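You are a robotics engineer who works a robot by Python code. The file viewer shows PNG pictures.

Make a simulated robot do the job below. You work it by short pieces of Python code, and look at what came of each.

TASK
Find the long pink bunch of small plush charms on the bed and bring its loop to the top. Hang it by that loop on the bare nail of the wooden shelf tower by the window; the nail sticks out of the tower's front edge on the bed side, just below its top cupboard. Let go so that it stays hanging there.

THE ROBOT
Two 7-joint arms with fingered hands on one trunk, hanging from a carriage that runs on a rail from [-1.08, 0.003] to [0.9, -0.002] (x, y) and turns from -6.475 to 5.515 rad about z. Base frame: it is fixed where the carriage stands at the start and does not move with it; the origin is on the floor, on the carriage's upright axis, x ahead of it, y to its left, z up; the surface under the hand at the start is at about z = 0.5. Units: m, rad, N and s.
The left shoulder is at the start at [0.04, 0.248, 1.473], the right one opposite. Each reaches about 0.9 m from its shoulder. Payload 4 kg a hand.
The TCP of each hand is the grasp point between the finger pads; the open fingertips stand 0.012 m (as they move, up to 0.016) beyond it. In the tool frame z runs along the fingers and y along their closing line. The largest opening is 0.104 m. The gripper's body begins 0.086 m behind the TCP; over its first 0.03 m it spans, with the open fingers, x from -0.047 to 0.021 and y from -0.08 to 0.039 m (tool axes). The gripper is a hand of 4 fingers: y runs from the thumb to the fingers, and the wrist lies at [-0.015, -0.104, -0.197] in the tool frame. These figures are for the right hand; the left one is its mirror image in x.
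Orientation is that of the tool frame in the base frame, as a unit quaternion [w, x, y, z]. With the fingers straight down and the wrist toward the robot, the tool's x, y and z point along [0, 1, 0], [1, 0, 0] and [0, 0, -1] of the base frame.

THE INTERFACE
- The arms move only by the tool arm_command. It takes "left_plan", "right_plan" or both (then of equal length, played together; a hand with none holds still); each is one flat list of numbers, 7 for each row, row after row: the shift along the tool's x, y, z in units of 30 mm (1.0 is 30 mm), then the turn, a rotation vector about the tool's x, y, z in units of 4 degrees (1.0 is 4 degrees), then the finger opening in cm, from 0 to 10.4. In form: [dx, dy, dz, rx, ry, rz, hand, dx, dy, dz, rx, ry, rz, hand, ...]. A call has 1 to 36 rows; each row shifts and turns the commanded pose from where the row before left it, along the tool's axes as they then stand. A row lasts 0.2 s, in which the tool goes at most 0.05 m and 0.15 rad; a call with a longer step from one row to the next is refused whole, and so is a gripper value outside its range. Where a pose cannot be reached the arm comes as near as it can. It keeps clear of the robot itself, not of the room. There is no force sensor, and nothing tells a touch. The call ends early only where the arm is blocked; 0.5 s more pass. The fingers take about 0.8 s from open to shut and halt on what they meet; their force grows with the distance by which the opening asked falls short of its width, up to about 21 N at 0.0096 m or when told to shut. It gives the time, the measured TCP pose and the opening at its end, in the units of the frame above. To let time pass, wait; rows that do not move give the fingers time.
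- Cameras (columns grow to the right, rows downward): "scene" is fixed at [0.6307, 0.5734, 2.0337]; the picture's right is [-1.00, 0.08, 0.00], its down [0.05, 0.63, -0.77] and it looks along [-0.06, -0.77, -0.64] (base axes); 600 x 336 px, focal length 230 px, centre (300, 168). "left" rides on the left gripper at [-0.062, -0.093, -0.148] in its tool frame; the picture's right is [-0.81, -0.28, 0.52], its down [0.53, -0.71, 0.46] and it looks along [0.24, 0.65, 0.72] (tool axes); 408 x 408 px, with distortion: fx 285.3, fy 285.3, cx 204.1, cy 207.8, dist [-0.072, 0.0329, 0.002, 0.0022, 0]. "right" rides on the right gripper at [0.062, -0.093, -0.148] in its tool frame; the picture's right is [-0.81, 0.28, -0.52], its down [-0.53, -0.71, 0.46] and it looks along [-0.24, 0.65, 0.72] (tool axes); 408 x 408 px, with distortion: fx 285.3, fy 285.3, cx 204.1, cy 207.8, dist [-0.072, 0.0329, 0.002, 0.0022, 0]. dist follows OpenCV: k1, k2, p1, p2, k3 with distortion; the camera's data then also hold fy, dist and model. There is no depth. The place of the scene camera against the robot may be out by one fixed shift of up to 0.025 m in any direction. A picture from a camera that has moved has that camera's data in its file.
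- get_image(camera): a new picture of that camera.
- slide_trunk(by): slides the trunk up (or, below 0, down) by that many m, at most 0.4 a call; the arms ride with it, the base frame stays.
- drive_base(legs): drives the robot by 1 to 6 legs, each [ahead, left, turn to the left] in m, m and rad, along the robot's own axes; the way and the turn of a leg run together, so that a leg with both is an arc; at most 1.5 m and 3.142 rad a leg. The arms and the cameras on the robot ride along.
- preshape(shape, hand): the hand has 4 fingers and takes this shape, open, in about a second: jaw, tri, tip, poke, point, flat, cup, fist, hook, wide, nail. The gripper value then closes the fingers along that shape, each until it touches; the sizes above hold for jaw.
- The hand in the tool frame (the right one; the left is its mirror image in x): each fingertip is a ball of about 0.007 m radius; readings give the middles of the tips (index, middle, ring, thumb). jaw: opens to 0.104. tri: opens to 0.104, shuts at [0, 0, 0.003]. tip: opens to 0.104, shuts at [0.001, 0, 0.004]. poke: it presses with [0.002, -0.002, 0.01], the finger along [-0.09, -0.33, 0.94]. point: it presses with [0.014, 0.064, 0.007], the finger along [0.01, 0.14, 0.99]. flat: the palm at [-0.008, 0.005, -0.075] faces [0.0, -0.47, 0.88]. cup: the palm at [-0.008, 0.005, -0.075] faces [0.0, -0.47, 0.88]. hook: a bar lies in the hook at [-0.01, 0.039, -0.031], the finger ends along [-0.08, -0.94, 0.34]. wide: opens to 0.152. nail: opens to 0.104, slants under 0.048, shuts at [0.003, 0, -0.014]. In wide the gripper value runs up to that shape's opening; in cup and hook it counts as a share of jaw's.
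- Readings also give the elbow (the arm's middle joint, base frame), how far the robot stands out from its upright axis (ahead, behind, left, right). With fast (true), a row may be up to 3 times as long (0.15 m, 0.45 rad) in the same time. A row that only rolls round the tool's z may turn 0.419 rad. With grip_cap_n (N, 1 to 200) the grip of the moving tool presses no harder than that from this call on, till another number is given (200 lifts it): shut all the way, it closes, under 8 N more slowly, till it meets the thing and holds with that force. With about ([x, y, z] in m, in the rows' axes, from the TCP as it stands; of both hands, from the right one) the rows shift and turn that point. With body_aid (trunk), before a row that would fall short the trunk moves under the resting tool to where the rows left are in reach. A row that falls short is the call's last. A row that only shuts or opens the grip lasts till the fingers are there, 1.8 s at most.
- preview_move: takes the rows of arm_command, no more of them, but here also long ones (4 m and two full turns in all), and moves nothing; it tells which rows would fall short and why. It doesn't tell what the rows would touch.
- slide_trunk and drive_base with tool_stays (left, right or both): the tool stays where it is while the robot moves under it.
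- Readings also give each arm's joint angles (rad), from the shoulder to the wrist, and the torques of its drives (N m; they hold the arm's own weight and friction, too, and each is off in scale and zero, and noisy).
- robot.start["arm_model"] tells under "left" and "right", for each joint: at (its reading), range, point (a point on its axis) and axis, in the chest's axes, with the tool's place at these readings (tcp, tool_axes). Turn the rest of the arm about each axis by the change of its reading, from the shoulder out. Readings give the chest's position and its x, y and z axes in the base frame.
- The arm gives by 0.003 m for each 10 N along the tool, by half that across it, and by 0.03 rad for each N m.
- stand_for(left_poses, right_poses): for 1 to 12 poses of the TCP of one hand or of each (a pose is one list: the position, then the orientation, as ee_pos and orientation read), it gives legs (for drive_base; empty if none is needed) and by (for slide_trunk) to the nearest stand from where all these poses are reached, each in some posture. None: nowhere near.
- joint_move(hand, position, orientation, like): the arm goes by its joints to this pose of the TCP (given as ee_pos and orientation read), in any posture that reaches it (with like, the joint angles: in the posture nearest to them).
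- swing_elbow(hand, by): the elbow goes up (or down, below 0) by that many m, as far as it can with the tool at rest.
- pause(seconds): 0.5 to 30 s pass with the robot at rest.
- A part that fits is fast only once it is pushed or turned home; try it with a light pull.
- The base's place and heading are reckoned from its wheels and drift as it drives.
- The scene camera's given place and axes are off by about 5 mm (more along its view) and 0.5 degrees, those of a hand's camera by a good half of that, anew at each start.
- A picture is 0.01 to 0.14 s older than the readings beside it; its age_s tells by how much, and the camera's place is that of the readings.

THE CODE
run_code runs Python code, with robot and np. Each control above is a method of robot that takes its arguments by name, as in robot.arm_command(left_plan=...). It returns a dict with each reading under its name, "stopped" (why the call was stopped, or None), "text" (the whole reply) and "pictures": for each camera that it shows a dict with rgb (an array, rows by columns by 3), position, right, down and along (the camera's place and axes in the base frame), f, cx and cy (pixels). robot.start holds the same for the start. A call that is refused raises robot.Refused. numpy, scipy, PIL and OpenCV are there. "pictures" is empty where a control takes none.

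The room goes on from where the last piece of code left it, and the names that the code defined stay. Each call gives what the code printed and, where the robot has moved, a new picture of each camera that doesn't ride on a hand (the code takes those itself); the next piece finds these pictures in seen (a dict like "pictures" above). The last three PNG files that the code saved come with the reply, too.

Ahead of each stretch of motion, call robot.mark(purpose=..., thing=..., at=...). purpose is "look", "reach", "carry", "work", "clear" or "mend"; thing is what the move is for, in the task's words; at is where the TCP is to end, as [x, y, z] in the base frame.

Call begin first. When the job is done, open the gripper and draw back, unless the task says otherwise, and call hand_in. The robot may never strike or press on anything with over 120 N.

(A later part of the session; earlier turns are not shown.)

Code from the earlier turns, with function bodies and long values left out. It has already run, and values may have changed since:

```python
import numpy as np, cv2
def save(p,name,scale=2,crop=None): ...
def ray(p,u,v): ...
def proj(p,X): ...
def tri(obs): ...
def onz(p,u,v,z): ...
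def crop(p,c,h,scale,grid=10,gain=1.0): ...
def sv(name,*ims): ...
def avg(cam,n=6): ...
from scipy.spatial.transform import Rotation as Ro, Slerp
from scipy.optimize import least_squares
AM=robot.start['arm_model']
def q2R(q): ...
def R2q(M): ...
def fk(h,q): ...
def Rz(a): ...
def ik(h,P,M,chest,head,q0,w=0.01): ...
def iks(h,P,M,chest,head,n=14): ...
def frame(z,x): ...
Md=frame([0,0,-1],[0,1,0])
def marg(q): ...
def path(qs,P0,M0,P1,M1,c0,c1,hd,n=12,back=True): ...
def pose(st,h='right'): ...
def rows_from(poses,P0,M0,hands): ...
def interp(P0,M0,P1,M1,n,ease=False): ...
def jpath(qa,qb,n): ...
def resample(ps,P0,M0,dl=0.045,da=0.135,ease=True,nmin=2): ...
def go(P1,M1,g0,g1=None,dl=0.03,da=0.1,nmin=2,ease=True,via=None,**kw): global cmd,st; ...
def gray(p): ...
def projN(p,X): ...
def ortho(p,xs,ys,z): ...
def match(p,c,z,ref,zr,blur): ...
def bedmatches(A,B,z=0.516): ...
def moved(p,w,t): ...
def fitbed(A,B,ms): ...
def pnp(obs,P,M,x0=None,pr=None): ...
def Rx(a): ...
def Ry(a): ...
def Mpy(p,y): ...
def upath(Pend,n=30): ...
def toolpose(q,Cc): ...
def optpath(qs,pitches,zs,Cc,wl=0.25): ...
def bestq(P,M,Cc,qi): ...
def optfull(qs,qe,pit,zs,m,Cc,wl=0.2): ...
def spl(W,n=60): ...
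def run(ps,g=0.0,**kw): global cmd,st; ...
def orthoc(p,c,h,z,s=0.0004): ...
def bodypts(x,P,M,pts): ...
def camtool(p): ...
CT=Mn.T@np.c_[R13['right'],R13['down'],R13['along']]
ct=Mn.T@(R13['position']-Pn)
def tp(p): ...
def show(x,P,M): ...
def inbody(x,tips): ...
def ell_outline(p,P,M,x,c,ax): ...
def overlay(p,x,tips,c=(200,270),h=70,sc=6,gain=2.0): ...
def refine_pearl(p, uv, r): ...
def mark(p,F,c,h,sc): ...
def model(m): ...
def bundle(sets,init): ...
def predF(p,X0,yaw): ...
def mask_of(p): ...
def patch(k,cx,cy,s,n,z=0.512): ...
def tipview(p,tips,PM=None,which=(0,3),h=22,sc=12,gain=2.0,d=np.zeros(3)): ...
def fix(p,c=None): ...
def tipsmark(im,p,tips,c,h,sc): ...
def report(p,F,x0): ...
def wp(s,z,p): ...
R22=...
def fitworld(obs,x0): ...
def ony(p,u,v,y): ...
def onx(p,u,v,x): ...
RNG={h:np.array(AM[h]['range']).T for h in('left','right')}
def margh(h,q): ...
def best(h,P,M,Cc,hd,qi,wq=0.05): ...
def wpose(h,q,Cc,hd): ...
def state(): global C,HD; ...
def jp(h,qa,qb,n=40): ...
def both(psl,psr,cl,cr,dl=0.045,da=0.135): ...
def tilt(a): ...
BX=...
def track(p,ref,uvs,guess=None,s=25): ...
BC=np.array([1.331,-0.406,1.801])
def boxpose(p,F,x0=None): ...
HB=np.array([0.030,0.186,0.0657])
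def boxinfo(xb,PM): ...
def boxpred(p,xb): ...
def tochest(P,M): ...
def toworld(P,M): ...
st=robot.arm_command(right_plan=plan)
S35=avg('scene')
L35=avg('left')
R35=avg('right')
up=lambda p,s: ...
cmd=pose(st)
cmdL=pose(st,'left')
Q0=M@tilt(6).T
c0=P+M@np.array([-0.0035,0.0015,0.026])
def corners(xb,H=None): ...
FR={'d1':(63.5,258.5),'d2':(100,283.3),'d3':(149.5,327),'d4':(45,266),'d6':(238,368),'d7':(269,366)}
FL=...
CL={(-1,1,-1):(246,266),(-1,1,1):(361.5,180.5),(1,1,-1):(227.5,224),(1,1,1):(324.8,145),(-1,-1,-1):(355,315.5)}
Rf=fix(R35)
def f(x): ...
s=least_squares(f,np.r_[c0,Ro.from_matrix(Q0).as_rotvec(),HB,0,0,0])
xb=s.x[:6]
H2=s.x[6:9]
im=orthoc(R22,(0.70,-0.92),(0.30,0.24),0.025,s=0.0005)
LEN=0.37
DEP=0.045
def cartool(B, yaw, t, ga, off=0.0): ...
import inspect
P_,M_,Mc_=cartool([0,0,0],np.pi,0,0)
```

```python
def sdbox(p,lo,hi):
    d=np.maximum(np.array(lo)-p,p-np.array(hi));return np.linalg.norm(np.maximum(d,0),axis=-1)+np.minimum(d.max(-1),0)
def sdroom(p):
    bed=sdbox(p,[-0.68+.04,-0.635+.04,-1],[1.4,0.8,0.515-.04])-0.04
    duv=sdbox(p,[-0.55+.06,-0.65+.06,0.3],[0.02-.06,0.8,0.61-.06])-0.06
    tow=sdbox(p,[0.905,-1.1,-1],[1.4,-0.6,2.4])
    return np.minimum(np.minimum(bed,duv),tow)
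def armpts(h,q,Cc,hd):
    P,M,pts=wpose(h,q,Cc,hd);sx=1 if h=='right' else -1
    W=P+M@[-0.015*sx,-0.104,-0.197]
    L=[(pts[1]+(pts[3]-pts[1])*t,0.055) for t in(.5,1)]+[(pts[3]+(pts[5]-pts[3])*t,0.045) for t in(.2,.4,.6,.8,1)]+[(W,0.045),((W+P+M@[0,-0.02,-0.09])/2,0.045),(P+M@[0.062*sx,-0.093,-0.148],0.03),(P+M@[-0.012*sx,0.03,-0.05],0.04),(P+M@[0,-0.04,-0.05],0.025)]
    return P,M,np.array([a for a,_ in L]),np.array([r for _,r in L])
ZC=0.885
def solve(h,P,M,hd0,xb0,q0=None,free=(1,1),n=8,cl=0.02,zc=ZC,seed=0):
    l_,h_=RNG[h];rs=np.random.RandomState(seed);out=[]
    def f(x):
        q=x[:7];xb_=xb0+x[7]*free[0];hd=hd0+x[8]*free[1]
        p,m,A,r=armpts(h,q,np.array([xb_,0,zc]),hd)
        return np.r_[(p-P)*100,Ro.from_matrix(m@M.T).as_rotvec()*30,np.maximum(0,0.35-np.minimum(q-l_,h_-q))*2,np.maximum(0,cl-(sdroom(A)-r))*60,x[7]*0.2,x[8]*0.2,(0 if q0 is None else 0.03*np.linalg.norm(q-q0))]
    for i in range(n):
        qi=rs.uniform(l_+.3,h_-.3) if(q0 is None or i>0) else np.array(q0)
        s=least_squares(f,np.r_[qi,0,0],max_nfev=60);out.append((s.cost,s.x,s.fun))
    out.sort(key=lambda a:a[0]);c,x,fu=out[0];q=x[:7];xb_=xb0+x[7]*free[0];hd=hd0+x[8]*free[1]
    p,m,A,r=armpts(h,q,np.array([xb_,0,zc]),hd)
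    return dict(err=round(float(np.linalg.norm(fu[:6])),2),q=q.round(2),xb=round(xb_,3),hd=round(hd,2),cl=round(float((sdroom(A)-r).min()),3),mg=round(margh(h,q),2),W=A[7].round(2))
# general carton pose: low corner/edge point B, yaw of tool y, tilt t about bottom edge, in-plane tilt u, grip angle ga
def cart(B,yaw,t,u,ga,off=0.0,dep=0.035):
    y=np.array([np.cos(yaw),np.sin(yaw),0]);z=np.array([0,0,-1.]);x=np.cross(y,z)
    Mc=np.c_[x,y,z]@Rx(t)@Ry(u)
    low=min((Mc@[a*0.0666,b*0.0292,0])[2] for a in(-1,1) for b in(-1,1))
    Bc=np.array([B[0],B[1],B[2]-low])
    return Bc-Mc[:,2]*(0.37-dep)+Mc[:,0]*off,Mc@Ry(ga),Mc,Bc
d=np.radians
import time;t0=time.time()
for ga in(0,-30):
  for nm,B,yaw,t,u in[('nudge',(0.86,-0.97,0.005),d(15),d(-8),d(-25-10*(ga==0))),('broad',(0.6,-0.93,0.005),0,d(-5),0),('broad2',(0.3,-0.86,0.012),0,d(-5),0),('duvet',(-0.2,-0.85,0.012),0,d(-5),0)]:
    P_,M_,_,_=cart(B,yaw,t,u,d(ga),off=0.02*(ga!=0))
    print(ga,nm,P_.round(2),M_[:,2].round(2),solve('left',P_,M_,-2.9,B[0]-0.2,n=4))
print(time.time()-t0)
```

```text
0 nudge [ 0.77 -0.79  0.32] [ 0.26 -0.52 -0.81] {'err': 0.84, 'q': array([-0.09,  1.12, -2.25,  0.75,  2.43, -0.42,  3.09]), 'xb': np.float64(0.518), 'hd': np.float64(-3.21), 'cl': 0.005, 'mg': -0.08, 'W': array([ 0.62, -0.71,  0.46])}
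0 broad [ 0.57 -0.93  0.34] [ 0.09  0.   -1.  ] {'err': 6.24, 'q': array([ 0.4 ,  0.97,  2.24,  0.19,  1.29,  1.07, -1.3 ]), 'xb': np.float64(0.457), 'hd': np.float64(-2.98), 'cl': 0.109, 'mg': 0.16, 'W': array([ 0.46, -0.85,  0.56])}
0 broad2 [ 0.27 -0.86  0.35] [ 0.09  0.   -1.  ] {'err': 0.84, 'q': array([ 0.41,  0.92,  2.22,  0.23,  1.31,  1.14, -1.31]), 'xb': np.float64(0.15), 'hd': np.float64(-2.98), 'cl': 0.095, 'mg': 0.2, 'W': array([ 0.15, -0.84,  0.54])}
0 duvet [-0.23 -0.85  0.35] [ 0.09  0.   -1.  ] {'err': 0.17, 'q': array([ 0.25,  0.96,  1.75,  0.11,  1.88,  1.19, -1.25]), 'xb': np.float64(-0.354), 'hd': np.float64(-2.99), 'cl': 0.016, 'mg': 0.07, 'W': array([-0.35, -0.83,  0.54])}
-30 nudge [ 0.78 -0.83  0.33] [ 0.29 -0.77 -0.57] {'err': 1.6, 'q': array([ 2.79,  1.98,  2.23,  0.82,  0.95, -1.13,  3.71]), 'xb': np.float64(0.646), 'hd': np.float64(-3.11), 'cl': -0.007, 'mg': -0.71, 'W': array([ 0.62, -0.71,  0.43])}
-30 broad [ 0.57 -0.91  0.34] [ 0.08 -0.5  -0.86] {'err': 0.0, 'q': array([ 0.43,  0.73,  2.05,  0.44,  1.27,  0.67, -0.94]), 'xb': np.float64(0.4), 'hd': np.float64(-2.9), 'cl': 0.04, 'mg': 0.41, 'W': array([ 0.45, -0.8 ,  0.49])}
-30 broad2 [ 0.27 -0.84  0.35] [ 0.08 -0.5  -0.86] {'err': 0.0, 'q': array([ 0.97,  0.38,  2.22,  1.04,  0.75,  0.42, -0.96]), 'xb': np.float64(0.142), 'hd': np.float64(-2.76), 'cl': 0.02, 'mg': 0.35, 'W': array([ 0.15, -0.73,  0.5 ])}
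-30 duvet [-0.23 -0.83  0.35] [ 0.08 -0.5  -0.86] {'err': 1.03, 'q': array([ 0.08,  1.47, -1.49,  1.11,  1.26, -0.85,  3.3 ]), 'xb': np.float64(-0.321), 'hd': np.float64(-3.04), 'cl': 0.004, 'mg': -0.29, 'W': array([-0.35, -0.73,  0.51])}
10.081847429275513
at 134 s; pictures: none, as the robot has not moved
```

```python
qn=np.array([0.43,0.73,2.05,0.44,1.27,0.67,-0.94])
for ga,off in((0,0),(-15,0.01),(-25,0.015),(-35,0.02)):
  for x in(0.4,-0.2):
    r_=[]
    for y in np.arange(-0.76,-1.01,-0.03):
      P_,M_,_,_=cart((x,y,0.012),0,d(-5),0,d(ga),off=off)
      r=solve('left',P_,M_,-2.95,x-0.15,q0=qn,n=1,cl=0.012);r_.append('%.2f:%s'%(y,'ok' if r['err']<0.1 and r['mg']>0.1 and r['cl']>0.008 else 'e%.1f/c%.3f'%(r['err'],r['cl'])))
    print(ga,x,' '.join(r_))
  for u in(0,-10,-15,-20,-25,-30):
    P_,M_,_,Bc=cart((0.86,-0.965,0.005),d(12),d(-8),d(u),d(ga),off=off)
    print('   nudge u',u,solve('left',P_,M_,-2.95,0.55,q0=qn,n=1,cl=0.012))
```

```text
0 0.4 -0.76:ok -0.79:ok -0.82:ok -0.85:e0.2/c0.087 -0.88:e2.3/c0.101 -0.91:e4.5/c0.109 -0.94:e6.7/c0.116 -0.97:e9.0/c0.122 -1.00:e11.3/c0.128
0 -0.2 -0.76:e0.2/c0.007 -0.79:e0.1/c0.008 -0.82:e0.1/c0.009 -0.85:e0.2/c0.008 -0.88:e2.3/c0.015 -0.91:e4.5/c0.023 -0.94:e6.7/c0.030 -0.97:e9.0/c0.037 -1.00:e11.3/c0.042
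   nudge u 0 {'err': 11.73, 'q': array([ 0.42,  0.99,  2.2 ,  0.19,  1.32,  1.14, -1.16]), 'xb': np.float64(0.695), 'hd': np.float64(-2.98), 'cl': 0.025, 'mg': 0.15, 'W': array([ 0.7 , -0.85,  0.57])}
   nudge u -10 {'err': 5.15, 'q': array([ 0.38,  0.95,  2.17,  0.19,  1.3 ,  1.11, -1.02]), 'xb': np.float64(0.673), 'hd': np.float64(-2.98), 'cl': 0.041, 'mg': 0.16, 'W': array([ 0.67, -0.84,  0.55])}
   nudge u -15 {'err': 2.19, 'q': array([ 0.36,  0.91,  2.16,  0.2 ,  1.28,  1.09, -0.93]), 'xb': np.float64(0.661), 'hd': np.float64(-2.98), 'cl': 0.048, 'mg': 0.17, 'W': array([ 0.66, -0.83,  0.53])}
   nudge u -20 {'err': 0.0, 'q': array([ 0.36,  0.81,  2.16,  0.38,  1.29,  0.96, -0.97]), 'xb': np.float64(0.59), 'hd': np.float64(-2.94), 'cl': 0.054, 'mg': 0.35, 'W': array([ 0.65, -0.81,  0.51])}
   nudge u -25 {'err': 0.0, 'q': array([ 0.42,  0.65,  2.22,  0.74,  1.33,  0.76, -1.1 ]), 'xb': np.float64(0.548), 'hd': np.float64(-2.95), 'cl': 0.016, 'mg': 0.35, 'W': array([ 0.64, -0.77,  0.49])}
   nudge u -30 {'err': 0.09, 'q': array([ 0.94,  0.41,  2.27,  0.8 ,  0.39,  0.57, -0.64]), 'xb': np.float64(0.512), 'hd': np.float64(-2.53), 'cl': 0.01, 'mg': 0.29, 'W': array([ 0.64, -0.73,  0.48])}
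-15 0.4 -0.76:ok -0.79:ok -0.82:ok -0.85:ok -0.88:ok -0.91:e0.6/c0.083 -0.94:e2.8/c0.094 -0.97:e5.1/c0.102 -1.00:e7.4/c0.109
-15 -0.2 -0.76:e1.4/c-0.009 -0.79:e0.6/c-0.001 -0.82:e0.3/c0.005 -0.85:e0.2/c0.005 -0.88:e0.3/c0.006 -0.91:e0.6/c0.007 -0.94:e2.8/c0.010 -0.97:e5.1/c0.016 -1.00:e7.4/c0.023
   nudge u 0 {'err': 8.01, 'q': array([ 0.37,  0.95,  2.14,  0.19,  1.3 ,  1.01, -0.95]), 'xb': np.float64(0.685), 'hd': np.float64(-2.98), 'cl': 0.03, 'mg': 0.15, 'W': array([ 0.69, -0.84,  0.55])}
   nudge u -10 {'err': 2.01, 'q': array([ 0.33,  0.88,  2.09,  0.21,  1.26,  0.98, -0.76]), 'xb': np.float64(0.66), 'hd': np.float64(-2.98), 'cl': 0.045, 'mg': 0.17, 'W': array([ 0.66, -0.82,  0.51])}
   nudge u -15 {'err': 0.0, 'q': array([ 0.31,  0.78,  2.11,  0.38,  1.27,  0.84, -0.78]), 'xb': np.float64(0.582), 'hd': np.float64(-2.94), 'cl': 0.039, 'mg': 0.35, 'W': array([ 0.65, -0.8 ,  0.49])}
   nudge u -20 {'err': 0.0, 'q': array([ 0.79,  0.52,  2.22,  0.74,  0.64,  0.7 , -0.58]), 'xb': np.float64(0.651), 'hd': np.float64(-2.83), 'cl': 0.012, 'mg': 0.35, 'W': array([ 0.64, -0.76,  0.48])}
   nudge u -25 {'err': 0.43, 'q': array([ 1.  ,  0.5 ,  2.52,  0.83, -0.25,  0.53, -0.09]), 'xb': np.float64(0.558), 'hd': np.float64(-2.62), 'cl': 0.003, 'mg': 0.05, 'W': array([ 0.64, -0.72,  0.46])}
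   nudge u -30 {'err': 1.26, 'q': array([ 1.07,  0.7 ,  2.89,  0.98, -1.07,  0.58,  0.49]), 'xb': np.float64(0.565), 'hd': np.float64(-2.72), 'cl': -0.016, 'mg': -0.32, 'W': array([ 0.63, -0.69,  0.45])}
-25 0.4 -0.76:e1.4/c-0.003 -0.79:e0.3/c0.009 -0.82:ok -0.85:ok -0.88:ok -0.91:ok -0.94:e0.8/c0.071 -0.97:e3.0/c0.082 -1.00:e5.4/c0.092
-25 -0.2 -0.76:e3.7/c-0.026 -0.79:e1.8/c-0.015 -0.82:e0.9/c-0.006 -0.85:e0.5/c0.002 -0.88:e0.4/c0.001 -0.91:e0.5/c0.004 -0.94:e0.9/c0.004 -0.97:e3.0/c0.004 -1.00:e5.4/c0.009
   nudge u 0 {'err': 6.08, 'q': array([ 0.34,  0.91,  2.09,  0.19,  1.27,  0.93, -0.77]), 'xb': np.float64(0.678), 'hd': np.float64(-2.98), 'cl': 0.033, 'mg': 0.16, 'W': array([ 0.68, -0.83,  0.53])}
   nudge u -10 {'err': 0.66, 'q': array([ 0.33,  0.82,  2.18,  0.24,  1.03,  0.88, -0.53]), 'xb': np.float64(0.654), 'hd': np.float64(-2.98), 'cl': 0.043, 'mg': 0.21, 'W': array([ 0.65, -0.8 ,  0.49])}
   nudge u -15 {'err': 0.0, 'q': array([ 0.74,  0.57,  2.22,  0.55,  0.51,  0.78, -0.37]), 'xb': np.float64(0.676), 'hd': np.float64(-2.83), 'cl': 0.012, 'mg': 0.35, 'W': array([ 0.65, -0.77,  0.47])}
   nudge u -20 {'err': 0.43, 'q': array([ 0.96,  0.52,  2.55,  0.74, -0.34,  0.6 ,  0.05]), 'xb': np.float64(0.595), 'hd': np.float64(-2.66), 'cl': 0.005, 'mg': 0.02, 'W': array([ 0.64, -0.73,  0.46])}
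   nudge u -25 {'err': 0.96, 'q': array([-0.11,  1.02,  1.49, -0.42,  1.37,  0.7 ,  0.4 ]), 'xb': np.float64(0.499), 'hd': np.float64(-2.98), 'cl': -0.009, 'mg': -0.45, 'W': array([ 0.64, -0.7 ,  0.44])}
   nudge u -30 {'err': 2.49, 'q': array([ 0.26,  1.02,  1.26, -0.56,  1.29,  0.97,  0.54]), 'xb': np.float64(0.63), 'hd': np.float64(-2.98), 'cl': -0.025, 'mg': -0.6, 'W': array([ 0.63, -0.68,  0.42])}
-35 0.4 -0.76:e3.2/c-0.019 -0.79:e2.0/c-0.008 -0.82:e0.8/c0.005 -0.85:e0.2/c0.008 -0.88:ok -0.91:ok -0.94:ok -0.97:e1.5/c0.058 -1.00:e3.8/c0.070
-35 -0.2 -0.76:e5.0/c-0.035 -0.79:e3.6/c-0.028 -0.82:e2.3/c-0.020 -0.85:e1.3/c-0.009 -0.88:e0.9/c-0.006 -0.91:e0.8/c-0.004 -0.94:e0.3/c0.005 -0.97:e1.7/c-0.003 -1.00:e3.9/c-0.003
   nudge u 0 {'err': 4.62, 'q': array([ 0.3 ,  0.87,  2.02,  0.19,  1.23,  0.86, -0.56]), 'xb': np.float64(0.672), 'hd': np.float64(-2.98), 'cl': 0.035, 'mg': 0.16, 'W': array([ 0.67, -0.81,  0.5 ])}
   nudge u -10 {'err': 0.07, 'q': array([ 0.39,  0.73,  2.22,  0.33,  0.75,  0.78, -0.28]), 'xb': np.float64(0.646), 'hd': np.float64(-2.96), 'cl': 0.011, 'mg': 0.3, 'W': array([ 0.65, -0.78,  0.46])}
   nudge u -15 {'err': 0.26, 'q': array([-0.15,  0.87,  1.6 , -0.05,  1.54,  0.68,  0.06]), 'xb': np.float64(0.498), 'hd': np.float64(-2.98), 'cl': 0.005, 'mg': -0.08, 'W': array([ 0.64, -0.74,  0.44])}
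   nudge u -20 {'err': 0.79, 'q': array([ 0.16,  0.99,  1.33, -0.42,  1.31,  0.89,  0.45]), 'xb': np.float64(0.606), 'hd': np.float64(-2.98), 'cl': -0.003, 'mg': -0.45, 'W': array([ 0.64, -0.71,  0.43])}
   nudge u -25 {'err': 2.06, 'q': array([ 0.24,  0.98,  1.28, -0.49,  1.23,  0.99,  0.6 ]), 'xb': np.float64(0.634), 'hd': np.float64(-2.98), 'cl': -0.022, 'mg': -0.52, 'W': array([ 0.63, -0.69,  0.41])}
   nudge u -30 {'err': 3.85, 'q': array([ 0.23,  0.95,  1.3 , -0.48,  1.18,  1.04,  0.69]), 'xb': np.float64(0.628), 'hd': np.float64(-2.98), 'cl': -0.035, 'mg': -0.51, 'W': array([ 0.63, -0.67,  0.4 ])}
at 134 s; pictures: none, as the robot has not moved
```

```python
Qb=Ro.from_rotvec(xb[3:]).as_matrix()
zc_=-Qb[:,1];yc_=Qb[:,0];Mc=np.c_[np.cross(yc_,zc_),yc_,zc_]
topc=xb[:3]-zc_*H2[1]
ML=Mc@Ry(d(-15));PL=topc+Mc@[0.01,0,0.034]
pre=PL-zc_*0.075
print(tochest(PL,ML),tochest(pre,ML)[0])
def runL(ps,g,**kw):
    global st,cmdL
    st=robot.arm_command(left_plan=rows_from(ps,*cmdL,g),**kw)
    cmdL=(np.array(ps[-1][0]),ps[-1][1])
    P,M=pose(st,'left');print('L stopped',st['stopped'],'rows',len(ps),'pos',P,'err',P-cmdL[0],np.degrees(Ro.from_matrix(M@cmdL[1].T).as_rotvec()).round(2),'w',st['left_width'],'q',st['left_joint angles'])
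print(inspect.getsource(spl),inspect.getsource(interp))
ps=resample(interp(*cmdL,pre,ML,20)+interp(pre,ML,PL,ML,10),*cmdL,0.025,0.09)
print(len(ps),robot.preview_move(left_plan=rows_from(ps,*cmdL,10.4))['text'])
```

```text
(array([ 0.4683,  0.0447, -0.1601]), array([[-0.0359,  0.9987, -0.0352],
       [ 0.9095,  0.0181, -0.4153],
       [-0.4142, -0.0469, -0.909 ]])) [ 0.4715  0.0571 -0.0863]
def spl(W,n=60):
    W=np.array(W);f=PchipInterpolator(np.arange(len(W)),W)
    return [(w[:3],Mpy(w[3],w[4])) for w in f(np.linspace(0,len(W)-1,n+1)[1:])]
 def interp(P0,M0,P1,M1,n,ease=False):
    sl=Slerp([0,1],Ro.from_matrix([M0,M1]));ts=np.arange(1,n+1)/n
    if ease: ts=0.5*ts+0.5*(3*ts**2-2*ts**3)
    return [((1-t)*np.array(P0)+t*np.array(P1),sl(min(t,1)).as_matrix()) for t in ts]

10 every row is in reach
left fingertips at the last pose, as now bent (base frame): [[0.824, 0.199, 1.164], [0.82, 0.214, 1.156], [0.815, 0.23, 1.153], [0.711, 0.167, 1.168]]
at 134 s; pictures: scene
```

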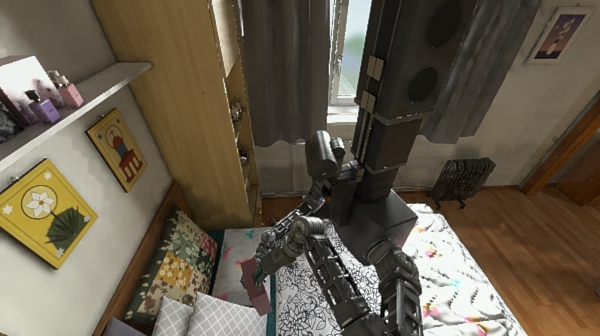

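```python
robot.mark(purpose="mend",thing="take the carton by its end, to slide the fallen bunch of plush charms into reach",at=[float(v) for v in PL])
runL(ps,10.4)
L36=avg('left',3)
im=crop(L36,(204,204),204,2,grid=40,gain=1.3)
for k,v in corners(xb,H2).items():
    uv=projN(L36,v[None])[0]
    if k[1]==1 and np.all(abs(uv)<2000): cv2.drawMarker(im,tuple((uv*2+1).astype(int).tolist()),(255,0,0),cv2.MARKER_CROSS,12,1)
sv('a.png',im)
```

```text
L stopped None rows 10 pos [0.7671 0.1858 1.1684] err [ 0.0014  0.0008 -0.0002] [ 0.33  0.08 -0.02] w 0.1036 q [1.712, 0.867, -1.656, 2.239, 1.066, -1.1, 1.691]
at 137 s; pictures: scene, a.png
```

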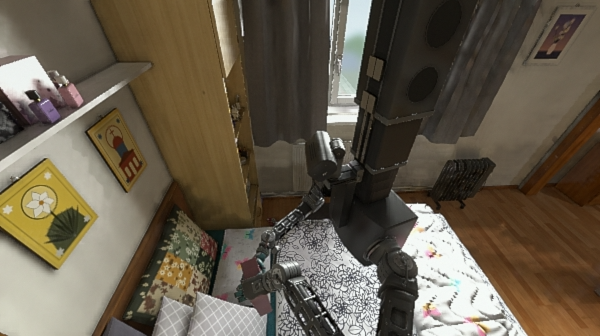

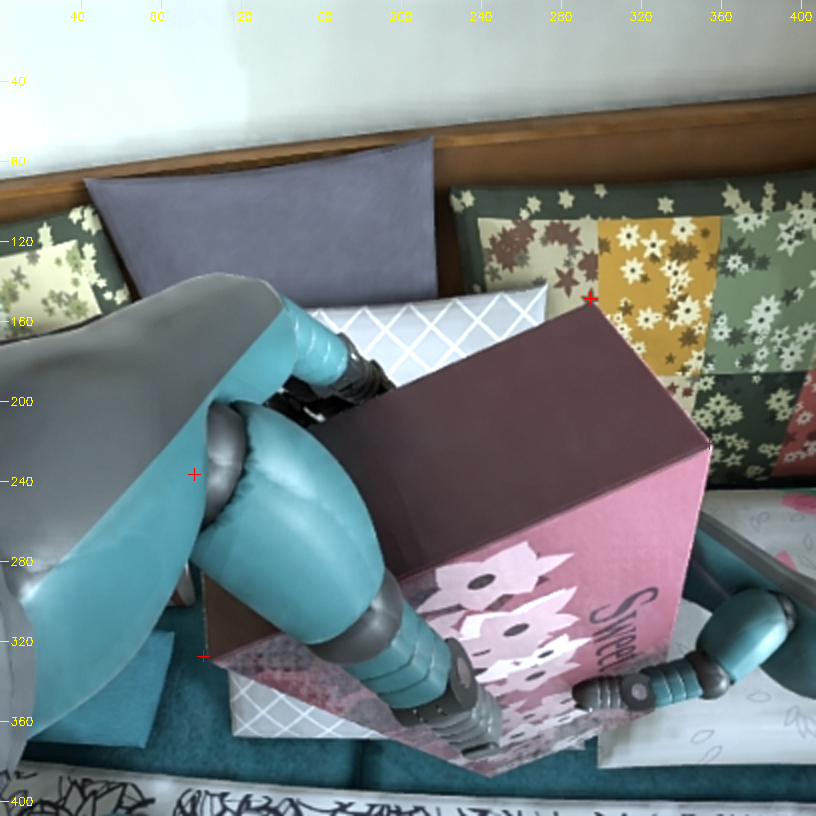

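```python
def fams(h,P,M,hd,xb0,n=16,cl=0.02,free=(1,0),zc=ZC):
    seen_=[]
    for s_ in range(n):
        r=solve(h,P,M,hd,xb0,free=free,n=1,cl=cl,seed=s_,zc=zc)
        if r['err']<0.6 and not any(np.abs(r['q']-o['q']).max()<0.7 for o in seen_): seen_.append(r)
    for r in seen_: print('    ',r)
for nm,yaw0,ga,sg in(('opt1',0,-15,1),('opt2',np.pi,15,-1)):
    for w,B,dy,t,u in[('nudge',(0.875,-0.985,0.005),0,-8 if sg>0 else 18,-23*sg),('broad',(0.4,-0.87,0.012),0,-3*sg,0),('duvet',(-0.2,-0.85,0.012),0,3,0)]:
        P_,M_,_,_=cart(B,yaw0+dy,d(t),d(u),d(ga),off=0.01*sg)
        print(nm,w,P_.round(2),M_[:,2].round(2));fams('left',P_,M_,-2.75,B[0]-0.2)
```

```text
y([ 1.17,  0.79,  2.83,  0.71,  2.9 , -0.7 ,  2.35]), 'xb': np.float64(0.272), 'hd': np.float64(-2.75), 'cl': 0.094, 'mg': -0.27, 'W': array([ 0.27, -0.79,  0.53])}
opt1 duvet [-0.18 -0.84  0.35] [-0.05 -0.26 -0.96]
     {'err': 0.18, 'q': array([ 1.17,  0.69,  2.51,  0.93,  0.52,  0.51, -1.28]), 'xb': np.float64(-0.332), 'hd': np.float64(-2.75), 'cl': 0.015, 'mg': 0.06, 'W': array([-0.28, -0.78,  0.54])}
     {'err': 0.0, 'q': array([ 0.84,  1.39, -2.21,  0.89, -1.48,  0.7 , -0.52]), 'xb': np.float64(-0.41), 'hd': np.float64(-2.75), 'cl': 0.034, 'mg': 0.36, 'W': array([-0.28, -0.77,  0.54])}
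     {'err': 0.21, 'q': array([ 0.93,  0.76,  1.03, -0.22, -1.35, -1.13, -3.78]), 'xb': np.float64(-0.122), 'hd': np.float64(-2.75), 'cl': 0.016, 'mg': -0.78, 'W': array([-0.28, -0.77,  0.54])}
     {'err': 0.09, 'q': array([ 2.78,  1.8 ,  2.3 ,  0.71,  1.56, -0.67,  2.37]), 'xb': np.float64(-0.511), 'hd': np.float64(-2.75), 'cl': 0.019, 'mg': 0.18, 'W': array([-0.28, -0.77,  0.54])}
     {'err': 0.0, 'q': array([-0.31,  1.33, -0.57,  0.9 , -1.95,  0.94, -0.55]), 'xb': np.float64(-0.4), 'hd': np.float64(-2.75), 'cl': 0.02, 'mg': 0.84, 'W': array([-0.28, -0.77,  0.54])}
     {'err': 0.09, 'q': array([ 2.78,  1.8 ,  2.3 ,  0.71, -1.58,  0.67, -0.77]), 'xb': np.float64(-0.511), 'hd': np.float64(-2.75), 'cl': 0.019, 'mg': 0.18, 'W': array([-0.28, -0.77,  0.54])}
     {'err': 0.0, 'q': array([ 0.55,  1.41, -1.85,  0.88,  1.59, -0.72,  2.6 ]), 'xb': np.float64(-0.423), 'hd': np.float64(-2.75), 'cl': 0.032, 'mg': 0.41, 'W': array([-0.28, -0.77,  0.54])}
     {'err': 0.29, 'q': array([ 1.09,  1.19, -2.22,  0.88,  1.54, -0.98, -3.5 ]), 'xb': np.float64(-0.234), 'hd': np.float64(-2.75), 'cl': 0.031, 'mg': -0.5, 'W': array([-0.28, -0.77,  0.54])}
     {'err': 0.33, 'q': array([-1.74,  2.15,  0.  ,  0.94, -0.91,  0.64, -0.51]), 'xb': np.float64(-0.282), 'hd': np.float64(-2.75), 'cl': 0.039, 'mg': -0.59, 'W': array([-0.28, -0.77,  0.54])}
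     {'err': 0.17, 'q': array([ 1.34,  0.83,  2.84,  0.93,  2.79, -0.52,  2.37]), 'xb': np.float64(-0.296), 'hd': np.float64(-2.75), 'cl': 0.03, 'mg': -0.27, 'W': array([-0.28, -0.77,  0.54])}
opt2 nudge [ 0.78 -0.84  0.33] [ 0.24 -0.62 -0.75]
     {'err': 0.0, 'q': array([-0.07,  0.73,  1.79,  0.5 , -2.51,  1.07,  0.42]), 'xb': np.float64(0.501), 'hd': np.float64(-2.75), 'cl': 0.02, 'mg': 0.35, 'W': array([ 0.83, -0.74,  0.52])}
     {'err': 0.09, 'q': array([-0.38,  1.1 , -0.87,  0.27, -2.56, -0.79, -3.01]), 'xb': np.float64(0.482), 'hd': np.float64(-2.75), 'cl': 0.03, 'mg': -0.01, 'W': array([ 0.83, -0.74,  0.52])}
     {'err': 0.0, 'q': array([-0.52,  0.71,  0.7 ,  0.94,  1.49, -0.62, -2.07]), 'xb': np.float64(0.624), 'hd': np.float64(-2.75), 'cl': 0.02, 'mg': 0.63, 'W': array([ 0.83, -0.74,  0.52])}
     {'err': 0.0, 'q': array([-0.77,  1.01,  0.24,  0.9 ,  2.45, -0.36, -2.41]), 'xb': np.float64(0.605), 'hd': np.float64(-2.75), 'cl': 0.02, 'mg': 0.39, 'W': array([ 0.83, -0.74,  0.52])}
     {'err': 0.17, 'q': array([ 2.75,  1.73,  2.28,  0.98, -2.06, -0.34,  2.83]), 'xb': np.float64(0.641), 'hd': np.float64(-2.75), 'cl': 0.03, 'mg': 0.17, 'W': array([ 0.83, -0.73,  0.52])}
     {'err': 0.0, 'q': array([ 0.81,  1.41, -2.22,  1.03, -1.65, -0.37,  2.65]), 'xb': np.float64(0.691), 'hd': np.float64(-2.75), 'cl': 0.03, 'mg': 0.35, 'W': array([ 0.83, -0.74,  0.52])}
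     {'err': 0.0, 'q': array([ 1.06,  0.27,  2.12,  0.87, -0.56, -0.65, -2.65]), 'xb': np.float64(0.952), 'hd': np.float64(-2.75), 'cl': 0.03, 'mg': 0.35, 'W': array([ 0.83, -0.74,  0.52])}
     {'err': 0.0, 'q': array([ 0.47,  1.44, -1.83,  1.02,  1.37,  0.36, -0.44]), 'xb': np.float64(0.675), 'hd': np.float64(-2.75), 'cl': 0.03, 'mg': 0.74, 'W': array([ 0.83, -0.74,  0.52])}
     {'err': 0.0, 'q': array([-0.77,  1.01,  0.24,  0.9 , -0.69,  0.36,  0.73]), 'xb': np.float64(0.605), 'hd': np.float64(-2.75), 'cl': 0.02, 'mg': 0.38, 'W': array([ 0.83, -0.74,  0.52])}
     {'err': 0.02, 'q': array([ 2.7 ,  2.31, -2.26,  0.4 , -1.36,  0.84,  0.47]), 'xb': np.float64(0.489), 'hd': np.float64(-2.75), 'cl': 0.03, 'mg': 0.26, 'W': array([ 0.83, -0.74,  0.52])}
     {'err': 0.0, 'q': array([1.1 , 0.3 , 2.22, 0.85, 2.51, 0.61, 0.44]), 'xb': np.float64(0.958), 'hd': np.float64(-2.75), 'cl': 0.03, 'mg': 0.35, 'W': array([ 0.83, -0.74,  0.52])}
opt2 broad [ 0.38 -0.86  0.35] [ 0.05 -0.26 -0.96]
     {'err': 0.01, 'q': array([ 0.24,  0.8 ,  0.6 ,  0.51, -2.  ,  1.03,  1.34]), 'xb': np.float64(0.428), 'hd': np.float64(-2.75), 'cl': 0.072, 'mg': 0.47, 'W': array([ 0.48, -0.82,  0.55])}
     {'err': 0.0, 'q': array([ 0.54,  1.19, -1.97,  0.38, -2.51, -0.89, -2.33]), 'xb': np.float64(0.332), 'hd': np.float64(-2.75), 'cl': 0.097, 'mg': 0.35, 'W': array([ 0.48, -0.82,  0.55])}
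     {'err': 0.0, 'q': array([ 0.34,  0.8 ,  1.41,  0.38,  0.45, -1.2 , -2.11]), 'xb': np.float64(0.333), 'hd': np.float64(-2.75), 'cl': 0.08, 'mg': 0.35, 'W': array([ 0.48, -0.82,  0.55])}
     {'err': 0.0, 'q': array([ 0.17,  1.13, -0.61,  0.5 ,  2.51, -0.77, -1.95]), 'xb': np.float64(0.399), 'hd': np.float64(-2.75), 'cl': 0.097, 'mg': 0.35, 'W': array([ 0.48, -0.82,  0.55])}
     {'err': 0.45, 'q': array([ 3.17,  1.95,  2.38,  0.43, -0.21,  0.85,  0.96]), 'xb': np.float64(0.309), 'hd': np.float64(-2.75), 'cl': 0.092, 'mg': -0.2, 'W': array([ 0.48, -0.82,  0.55])}
     {'err': 0.45, 'q': array([ 3.17,  2.26, -2.39,  0.43, -1.82,  1.1 ,  1.14]), 'xb': np.float64(0.307), 'hd': np.float64(-2.75), 'cl': 0.079, 'mg': -0.2, 'W': array([ 0.48, -0.82,  0.55])}
     {'err': 0.0, 'q': array([ 0.62,  0.85,  2.22,  0.38, -0.5 , -1.2 , -2.3 ]), 'xb': np.float64(0.333), 'hd': np.float64(-2.75), 'cl': 0.092, 'mg': 0.35, 'W': array([ 0.48, -0.82,  0.55])}
     {'err': 0.0, 'q': array([ 0.02,  1.06, -0.15,  0.38, -0.91,  0.92,  1.11]), 'xb': np.float64(0.332), 'hd': np.float64(-2.75), 'cl': 0.093, 'mg': 0.35, 'W': array([ 0.48, -0.82,  0.55])}
     {'err': 0.0, 'q': array([0.79, 0.76, 2.22, 0.5 , 2.51, 1.17, 0.84]), 'xb': np.float64(0.39), 'hd': np.float64(-2.75), 'cl': 0.093, 'mg': 0.35, 'W': array([ 0.48, -0.82,  0.55])}
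opt2 duvet [-0.22 -0.84  0.35] [ 0.05 -0.26 -0.96]
     {'err': 0.09, 'q': array([ 0.81,  0.7 ,  0.64,  0.08, -2.51,  0.8 ,  1.35]), 'xb': np.float64(0.002), 'hd': np.float64(-2.75), 'cl': 0.017, 'mg': 0.04, 'W': array([-0.12, -0.8 ,  0.55])}
     {'err': 0.0, 'q': array([ 0.33,  1.23, -2.03,  0.38, -2.22, -1.01, -2.48]), 'xb': np.float64(-0.355), 'hd': np.float64(-2.75), 'cl': 0.026, 'mg': 0.35, 'W': array([-0.12, -0.8 ,  0.55])}
     {'err': 0.09, 'q': array([ 0.81,  0.7 ,  0.67,  0.08,  0.6 , -0.8 , -1.79]), 'xb': np.float64(0.002), 'hd': np.float64(-2.75), 'cl': 0.017, 'mg': 0.04, 'W': array([-0.12, -0.8 ,  0.55])}
     {'err': 0.0, 'q': array([-0.25,  1.17, -0.24,  0.7 ,  2.51, -0.73, -1.97]), 'xb': np.float64(-0.251), 'hd': np.float64(-2.75), 'cl': 0.02, 'mg': 0.35, 'W': array([-0.12, -0.8 ,  0.55])}
     {'err': 0.21, 'q': array([2.96, 1.88, 2.35, 0.53, 0.08, 0.86, 0.82]), 'xb': np.float64(-0.338), 'hd': np.float64(-2.75), 'cl': 0.026, 'mg': 0.01, 'W': array([-0.12, -0.8 ,  0.55])}
     {'err': 0.01, 'q': array([ 0.45,  1.3 , -1.96,  0.55,  0.76,  0.89,  0.66]), 'xb': np.float64(-0.32), 'hd': np.float64(-2.75), 'cl': 0.036, 'mg': 0.52, 'W': array([-0.12, -0.8 ,  0.55])}
     {'err': 0.0, 'q': array([-0.29,  1.18, -0.34,  0.52, -0.36,  0.86,  0.95]), 'xb': np.float64(-0.328), 'hd': np.float64(-2.75), 'cl': 0.02, 'mg': 0.49, 'W': array([-0.12, -0.8 ,  0.55])}
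     {'err': 0.07, 'q': array([ 1.07,  0.62,  2.34,  0.71, -0.88, -1.07, -2.36]), 'xb': np.float64(-0.12), 'hd': np.float64(-2.75), 'cl': 0.018, 'mg': 0.23, 'W': array([-0.12, -0.8 ,  0.55])}
     {'err': 0.07, 'q': array([1.07, 0.62, 2.34, 0.71, 2.26, 1.07, 0.78]), 'xb': np.float64(-0.12), 'hd': np.float64(-2.75), 'cl': 0.018, 'mg': 0.23, 'W': array([-0.12, -0.8 ,  0.55])}
     {'err': 0.32, 'q': array([ 3.16,  2.13, -2.24,  0.12, -1.83,  1.17,  0.87]), 'xb': np.float64(-0.376), 'hd': np.float64(-2.75), 'cl': 0.013, 'mg': -0.2, 'W': array([-0.12, -0.8 ,  0.55])}
at 137 s; pictures: none, as the robot has not moved
```

```python
qf=np.array([0.55,1.41,-1.85,0.88,1.59,-0.72,2.6])
def sh(r): return 'e%.2f cl%.3f mg%.2f xb%.2f q%s W%s'%(r['err'],r['cl'],r['mg'],r['xb'],r['q'].tolist(),r['W'].tolist())
for w,B,yw,t,u in[('nudge',(0.875,-0.985,0.005),0,-8,-23),('nudge2',(0.62,-0.985,0.005),0,-8,-23),('broad',(0.4,-0.87,0.012),0,-3,0),('diag',(0.55,-0.98,0.008),-30,-15,0),('rake',(0.4,-1.1,0.012),-80,-25,0),('duvet',(-0.2,-0.85,0.012),0,3,0)]:
    P_,M_,_,_=cart(B,d(yw),d(t),d(u),d(-15),off=0.01)
    for hd in(-2.8,-2.55,-2.3):
        print(w,hd,sh(solve('left',P_,M_,hd,B[0]-0.3,q0=qf,n=1,free=(1,0),cl=0.015)))
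```

```text
nudge -2.8 e0.46 cl0.006 mg-0.10 xb0.78 q[0.14, 1.04, -0.72, 0.88, 0.44, -1.33, 3.1] W[0.71, -0.72, 0.47]
nudge -2.55 e0.50 cl0.005 mg-0.09 xb0.70 q[0.57, 0.98, -1.29, 0.79, 0.52, -1.23, 3.09] W[0.71, -0.72, 0.47]
nudge -2.3 e0.60 cl0.002 mg-0.07 xb0.57 q[0.92, 0.8, -2.02, 0.57, 0.85, -0.96, 3.07] W[0.71, -0.72, 0.47]
nudge2 -2.8 e0.41 cl0.006 mg-0.10 xb0.53 q[0.14, 1.04, -0.72, 0.88, 0.44, -1.33, 3.1] W[0.45, -0.72, 0.47]
nudge2 -2.55 e0.45 cl0.005 mg-0.09 xb0.44 q[0.57, 0.98, -1.29, 0.79, 0.52, -1.23, 3.09] W[0.45, -0.72, 0.47]
nudge2 -2.3 e0.56 cl0.002 mg-0.07 xb0.32 q[0.92, 0.8, -2.02, 0.57, 0.85, -0.96, 3.07] W[0.45, -0.72, 0.47]
broad -2.8 e0.00 cl0.098 mg0.51 xb0.13 q[0.43, 1.32, -1.85, 0.67, 1.73, -0.75, 2.49] W[0.27, -0.79, 0.53]
broad -2.55 e0.00 cl0.083 mg0.45 xb0.10 q[0.75, 1.09, -1.87, 0.48, 1.47, -0.9, 2.39] W[0.27, -0.79, 0.53]
broad -2.3 e1.59 cl0.063 mg0.18 xb0.11 q[0.92, 0.72, -1.75, 0.21, 1.22, -0.99, 2.27] W[0.27, -0.78, 0.54]
diag -2.8 e0.00 cl0.060 mg0.35 xb0.32 q[0.53, 1.08, -1.99, 0.38, 1.37, -0.62, 2.42] W[0.38, -0.8, 0.49]
diag -2.55 e1.11 cl0.045 mg0.18 xb0.28 q[0.77, 0.84, -2.21, 0.22, 1.4, -0.64, 2.27] W[0.39, -0.79, 0.5]
diag -2.3 e3.70 cl0.039 mg0.16 xb0.23 q[0.88, 0.69, -1.83, 0.19, 0.88, -0.66, 2.19] W[0.39, -0.76, 0.51]
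rake -2.8 e0.59 cl0.012 mg0.25 xb0.40 q[0.22, 0.82, -0.07, 0.29, -1.29, -0.21, 2.75] W[0.42, -0.77, 0.46]
rake -2.55 e1.97 cl0.013 mg0.13 xb0.33 q[0.52, 0.79, -0.81, 0.26, -1.04, -0.23, 2.87] W[0.42, -0.76, 0.47]
rake -2.3 e4.54 cl0.013 mg0.04 xb0.27 q[0.79, 0.66, -1.44, 0.22, -0.81, -0.22, 2.96] W[0.42, -0.74, 0.48]
duvet -2.8 e0.00 cl0.032 mg0.50 xb-0.45 q[0.4, 1.42, -1.88, 0.83, 1.81, -0.59, 2.5] W[-0.28, -0.77, 0.54]
duvet -2.55 e0.00 cl0.015 mg0.56 xb-0.49 q[0.67, 1.27, -1.76, 0.72, 1.44, -0.8, 2.44] W[-0.28, -0.77, 0.54]
duvet -2.3 e0.65 cl-0.003 mg-0.99 xb-0.53 q[3.96, 2.41, -2.31, 0.02, -1.02, -0.86, 1.95] W[-0.28, -0.77, 0.55]
at 137 s; pictures: none, as the robot has not moved
```

```python
q2=np.array([0.47,1.44,-1.83,1.02,1.37,0.36,-0.44])
for ga in(5,15,25):
  for u in(12,17,22):
    P_,M_,_,_=cart((0.875,-0.995,0.005),0,d(-6),d(-u),d(-ga),off=0.01)
    r=solve('left',P_,M_,-2.9,0.6,q0=qf,n=1,free=(1,1),cl=0.015)
    P_,M_,_,_=cart((0.875,-0.995,0.005),np.pi,d(17),d(u),d(ga),off=-0.01)
    r2=solve('left',P_,M_,-2.8,0.6,q0=q2,n=1,free=(1,1),cl=0.015)
    print(ga,u,'O1 e%.2f cl%.3f mg%.2f xb%.2f hd%.2f'%(r['err'],r['cl'],r['mg'],r['xb'],r['hd']),'| O2 e%.2f cl%.3f mg%.2f xb%.2f hd%.2f'%(r2['err'],r2['cl'],r2['mg'],r2['xb'],r2['hd']),r2['q'].tolist())
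```

```text
5 12 O1 e1.62 cl0.003 mg0.18 xb0.72 hd-2.98 | O2 e2.17 cl0.038 mg0.17 xb0.82 hd-2.98 [0.41, 1.14, -2.22, 0.2, 0.75, 0.77, 1.06]
5 17 O1 e0.46 cl0.002 mg0.36 xb0.63 hd-2.89 | O2 e0.00 cl0.033 mg0.35 xb0.71 hd-2.85 [0.48, 1.2, -2.22, 0.38, 0.83, 0.73, 0.74]
5 22 O1 e0.50 cl0.001 mg0.35 xb0.46 hd-2.75 | O2 e0.00 cl0.028 mg0.40 xb0.65 hd-2.80 [0.53, 1.35, -2.17, 0.72, 1.02, 0.6, 0.29]
15 12 O1 e0.47 cl0.003 mg0.27 xb0.71 hd-2.98 | O2 e0.20 cl0.034 mg0.26 xb0.82 hd-2.98 [0.45, 1.15, -2.22, 0.3, 0.89, 0.63, 0.8]
15 17 O1 e0.48 cl0.002 mg0.34 xb0.52 hd-2.59 | O2 e0.00 cl0.029 mg0.40 xb0.67 hd-2.80 [0.56, 1.3, -2.16, 0.63, 1.05, 0.57, 0.24]
15 22 O1 e0.55 cl0.001 mg0.20 xb0.43 hd-2.74 | O2 e0.00 cl0.024 mg0.64 xb0.64 hd-2.79 [0.34, 1.4, -1.92, 0.84, 1.33, 0.56, -0.2]
25 12 O1 e0.46 cl0.002 mg0.35 xb0.60 hd-2.80 | O2 e0.00 cl0.029 mg0.40 xb0.68 hd-2.82 [0.41, 1.21, -2.08, 0.43, 1.11, 0.6, 0.24]
25 17 O1 e0.54 cl0.001 mg0.14 xb0.50 hd-2.92 | O2 e0.00 cl0.024 mg0.67 xb0.65 hd-2.79 [0.33, 1.34, -1.9, 0.73, 1.37, 0.56, -0.25]
25 22 O1 e0.85 cl0.000 mg-0.36 xb0.83 hd-2.98 | O2 e0.00 cl0.017 mg0.70 xb0.62 hd-2.77 [0.26, 1.38, -1.87, 0.88, 1.66, 0.64, -0.61]
at 137 s; pictures: none, as the robot has not moved
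```

```python
ML2=Mc@Ry(d(15));PL2=topc+Mc@[-0.01,0,0.036]
def w2c(P,M,xb_,hd,zc=ZC): return Rz(-hd)@(np.array(P)-[xb_,0,zc]),Rz(-hd)@M
def cpose(B,yw,t,u,xb_,hd,ga=15,zc=ZC):
    P_,M_,_,_=cart(B,d(yw),d(t),d(u),d(ga),off=-0.01);return w2c(P_,M_,xb_,hd,zc)
g0=tochest(PL2,ML2)
side=(np.array([0.30,0.62,-0.25]),Md@Ry(d(15)))
keys=[g0,(np.array([0.47,0.30,-0.17]),Md@Ry(d(15))),side,cpose((0.62,-0.80,0.2),180,5,3,0.62,-2.8),cpose((0.8,-0.93,0.10),180,12,12,0.62,-2.8),cpose((0.875,-0.995,0.005),180,17,20,0.62,-2.8)]
for k in keys: print(k[0].round(2),k[1][:,2].round(2))
def track(h,keys,q0,n=12,wc=0.0):
    q=np.array(q0,float);l_,h_=RNG[h];out=[]
    for a,b in zip(keys[:-1],keys[1:]):
        for P_,M_ in interp(*a,*b,n):
            qp=q.copy()
            def f(x):
                p,m,_=fk(h,x);return np.r_[(p-P_)*100,Ro.from_matrix(m@M_.T).as_rotvec()*30,0.3*(x-qp),np.maximum(0,0.4-np.minimum(x-l_,h_-x))*0.5]
            s=least_squares(f,q);q=s.x;out.append((q,np.linalg.norm(s.fun[:6])))
    return out
o=track('left',[tochest(*cmdL)]+keys,st['left_joint angles'])
for q,e in o[5::6]: print(q.round(2),round(e,2))
wk=[toworld(*k) for k in keys]
print(robot.preview_move(left_plan=rows_from(wk,*cmdL,10.4))['text'])
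```

```text
[ 0.47  0.02 -0.16] [-0.05  0.1  -0.99]
[ 0.47  0.3  -0.17] [ 0.    0.26 -0.97]
[ 0.3   0.62 -0.25] [ 0.    0.26 -0.97]
[ 0.29  0.72 -0.35] [ 0.03  0.32 -0.95]
[ 0.18  0.84 -0.45] [-0.02  0.49 -0.87]
[ 0.14  0.88 -0.55] [-0.03  0.62 -0.78]
[ 1.8   0.67 -1.69  2.16  1.13 -1.33  1.64] 0.0
[ 1.87  0.47 -1.73  2.04  1.2  -1.53  1.58] 0.0
[ 1.92  0.86 -1.82  2.25  1.11 -1.49  1.36] 0.0
[ 1.96  1.27 -1.9   2.32  1.   -1.4   1.02] 0.0
[ 1.91  1.95 -1.91  2.42  0.95 -1.19  0.48] 0.0
[ 1.76  2.3  -1.82  2.16  1.24 -0.88 -0.15] 0.0
[ 1.63  2.22 -1.87  1.93  1.5  -0.69 -0.57] 0.0
[ 1.73  2.13 -2.02  1.67  1.76 -0.69 -1.06] 0.0
[ 1.84  2.15 -2.18  1.46  1.84 -0.64 -1.36] 0.0
[ 2.12  2.19 -2.34  1.18  1.84 -0.69 -1.69] 0.0
[ 2.47  2.34 -2.34  0.99  1.56 -0.77 -1.88] 0.0
[ 2.72  2.37 -2.33  0.7   1.51 -0.75 -2.21] 0.0
every row is in reach
left fingertips at the last pose, as now bent (base frame): [[0.249, 0.871, 0.754], [0.253, 0.885, 0.762], [0.259, 0.897, 0.774], [0.139, 0.878, 0.792]]
at 137 s; pictures: scene
```

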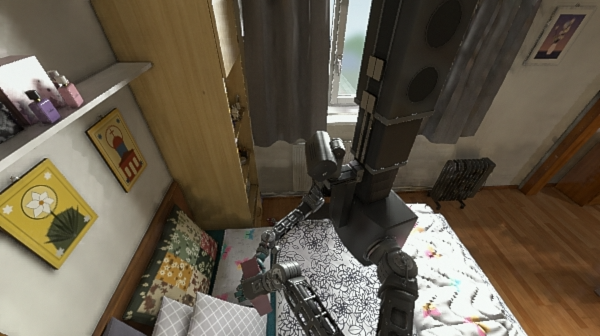

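```python
robot.mark(purpose="mend",thing="take the carton by its end, to slide the fallen bunch of plush charms into reach",at=[float(v) for v in PL2])
ps=resample(interp(*cmdL,PL2,ML2,20),*cmdL,0.025,0.12)
g=list(np.linspace(10.4,8.0,len(ps)))
tq0=np.array(st['right_joint torques'])
runL(ps+[ps[-1]]*2,g+[6.4,4.0])
print(st['left_fingertips'],st['right_width'],tq0,st['right_joint torques'],st['left_joint torques'])
L37=avg('left',3);R37=avg('right',3)
im=crop(L37,(204,204),204,2,grid=40,gain=1.3)
for k,v in corners(xb,H2).items():
    uv=projN(L37,v[None])[0]
    if np.all(abs(uv)<2000): cv2.drawMarker(im,tuple((uv*2+1).astype(int).tolist()),(255,0,0),cv2.MARKER_CROSS,12,1)
sv('a.png',im,crop(R37,(204,204),204,2,grid=40,gain=1.3))
```

```text
L stopped None rows 9 pos [0.7724 0.1674 1.1686] err [ 0.0001  0.0013 -0.0013] [ 0.13 -0.05  0.02] w 0.0524 q [1.868, 0.466, -1.728, 2.037, 1.196, -1.529, 1.571]
[[-0.0064, 0.0355, 0.0039], [0.0108, 0.0365, 0.0036], [0.0279, 0.0364, -0.0001], [-0.001, -0.0335, 0.0025]] 0.0501 [ 8.52 -0.09  3.39  9.73  1.23 -0.24  0.22] [8.47, 1.16, 3.0, 9.38, 0.91, -0.07, 0.07] [16.64, 0.22, 9.68, -2.4, -0.89, -0.07, 0.14]
at 140 s; pictures: scene, a.png
```

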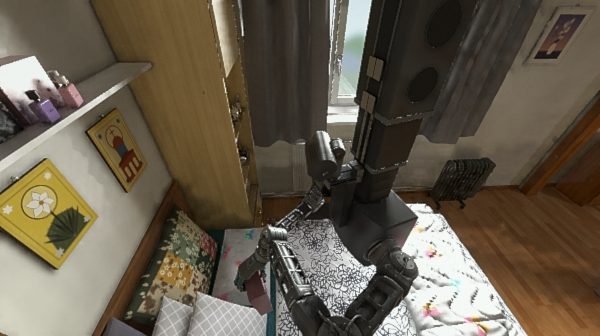

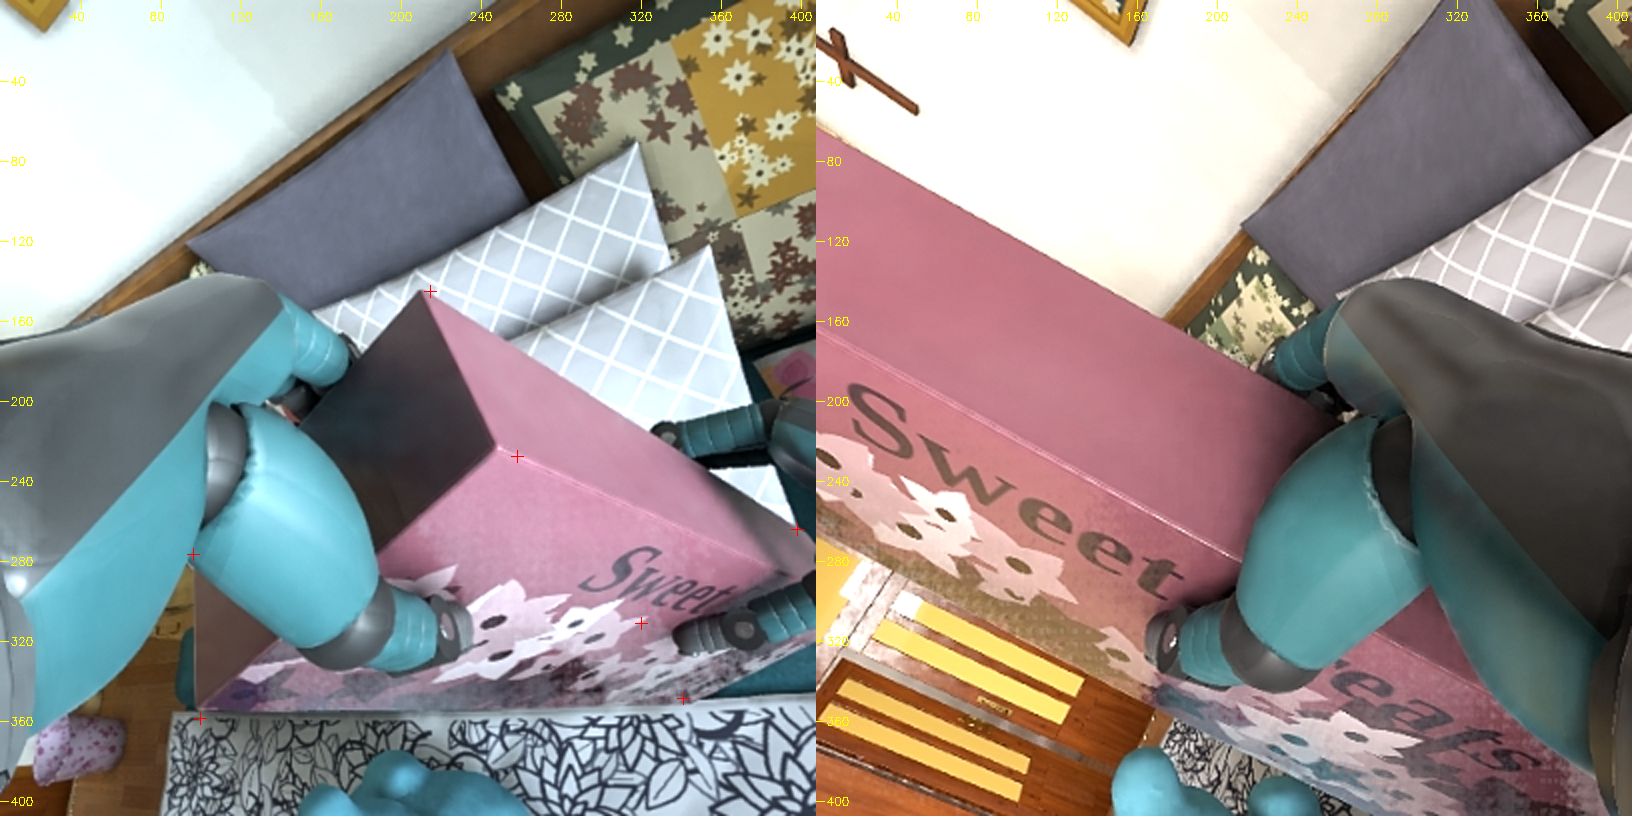

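```python
XB,HW=0.56,-2.8
tgt=w2c((0.74,-0.93,0.0),np.eye(3),XB,HW)[0]
def campose(P,M): 
    Cm=M@CT;return dict(position=P+M@ct,right=Cm[:,0],down=Cm[:,1],along=Cm[:,2],f=285.3,fy=285.3,cx=204.1,cy=207.8,dist=[-0.072,0.0329,0.002,0.0022,0])
l_,h_=RNG['right'];res=[]
for s_ in range(14):
    rs=np.random.RandomState(s_)
    def f(q):
        p,m,pts=fk('right',q);c=campose(p,m);dv=tgt-c['position'];dv/=np.linalg.norm(dv)
        want=c['along']+c['right']*(-0.3)+c['down']*(-0.3);want/=np.linalg.norm(want)
        return np.r_[(c['position']-[0.40,0.36,0.12])*[10,20,6],(dv-want)*8,np.maximum(0,0.45-np.minimum(q-l_,h_-q))*3,max(0,0.24-pts[3][0])*10]
    s=least_squares(f,rs.uniform(l_+.3,h_-.3) if s_ else np.array(st['right_joint angles']));res.append((s.cost,s.x))
res.sort(key=lambda a:a[0])
for c_,q in res[:8]:
    p,m,pts=fk('right',q);print(round(c_,3),q.round(2),'tcp',p.round(2),'z',m[:,2].round(2),'y',m[:,1].round(2),'cam',campose(p,m)['position'].round(2),'elb',pts[3].round(2))
```

```text
0.907 [ 1.89 -0.34 -1.57  1.17 -0.75  1.14 -1.21] tcp [ 0.26  0.36 -0.04] z [-0.77  0.58 -0.28] y [ 0.34 -0.   -0.94] cam [0.38 0.33 0.1 ] elb [ 0.32 -0.11  0.09]
0.907 [ 1.89 -0.34 -1.57  1.17 -0.75  1.14 -1.21] tcp [ 0.26  0.36 -0.04] z [-0.77  0.58 -0.28] y [ 0.34 -0.   -0.94] cam [0.38 0.33 0.1 ] elb [ 0.32 -0.11  0.09]
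1.993 [ 1.87 -0.48 -1.44  1.16  2.03 -0.85 -2.68] tcp [ 0.27  0.46 -0.01] z [ 0.11  0.97 -0.2 ] y [-0.53 -0.11 -0.84] cam [0.36 0.31 0.07] elb [ 0.3  -0.07  0.09]
1.993 [ 1.87 -0.48 -1.44  1.16  2.03 -0.85 -2.68] tcp [ 0.27  0.46 -0.01] z [ 0.11  0.97 -0.2 ] y [-0.53 -0.11 -0.84] cam [0.36 0.31 0.07] elb [ 0.3  -0.07  0.09]
1.993 [ 1.87 -0.48 -1.44  1.16  2.03 -0.85 -2.68] tcp [ 0.27  0.46 -0.01] z [ 0.11  0.97 -0.2 ] y [-0.53 -0.11 -0.84] cam [0.36 0.31 0.07] elb [ 0.3  -0.07  0.09]
1.993 [ 1.87 -0.48 -1.44  1.16  2.03 -0.85 -2.68] tcp [ 0.27  0.46 -0.01] z [ 0.11  0.97 -0.2 ] y [-0.53 -0.11 -0.84] cam [0.36 0.31 0.07] elb [ 0.3  -0.07  0.09]
4.842 [ 1.83 -0.86  2.14  0.08 -1.39 -1.7   0.72] tcp [ 0.37  0.33 -0.06] z [-0.86  0.15 -0.49] y [ 0.5   0.39 -0.77] cam [0.44 0.33 0.1 ] elb [ 0.27 -0.02  0.04]
12.853 [-0.87  3.53  1.26  1.05 -0.58  0.99  2.83] tcp [ 0.38  0.31 -0.05] z [ 0.   -0.15 -0.99] y [ 0.03  0.99 -0.15] cam [0.31 0.24 0.11] elb [ 0.27 -0.1   0.18]
at 140 s; pictures: none, as the robot has not moved
```

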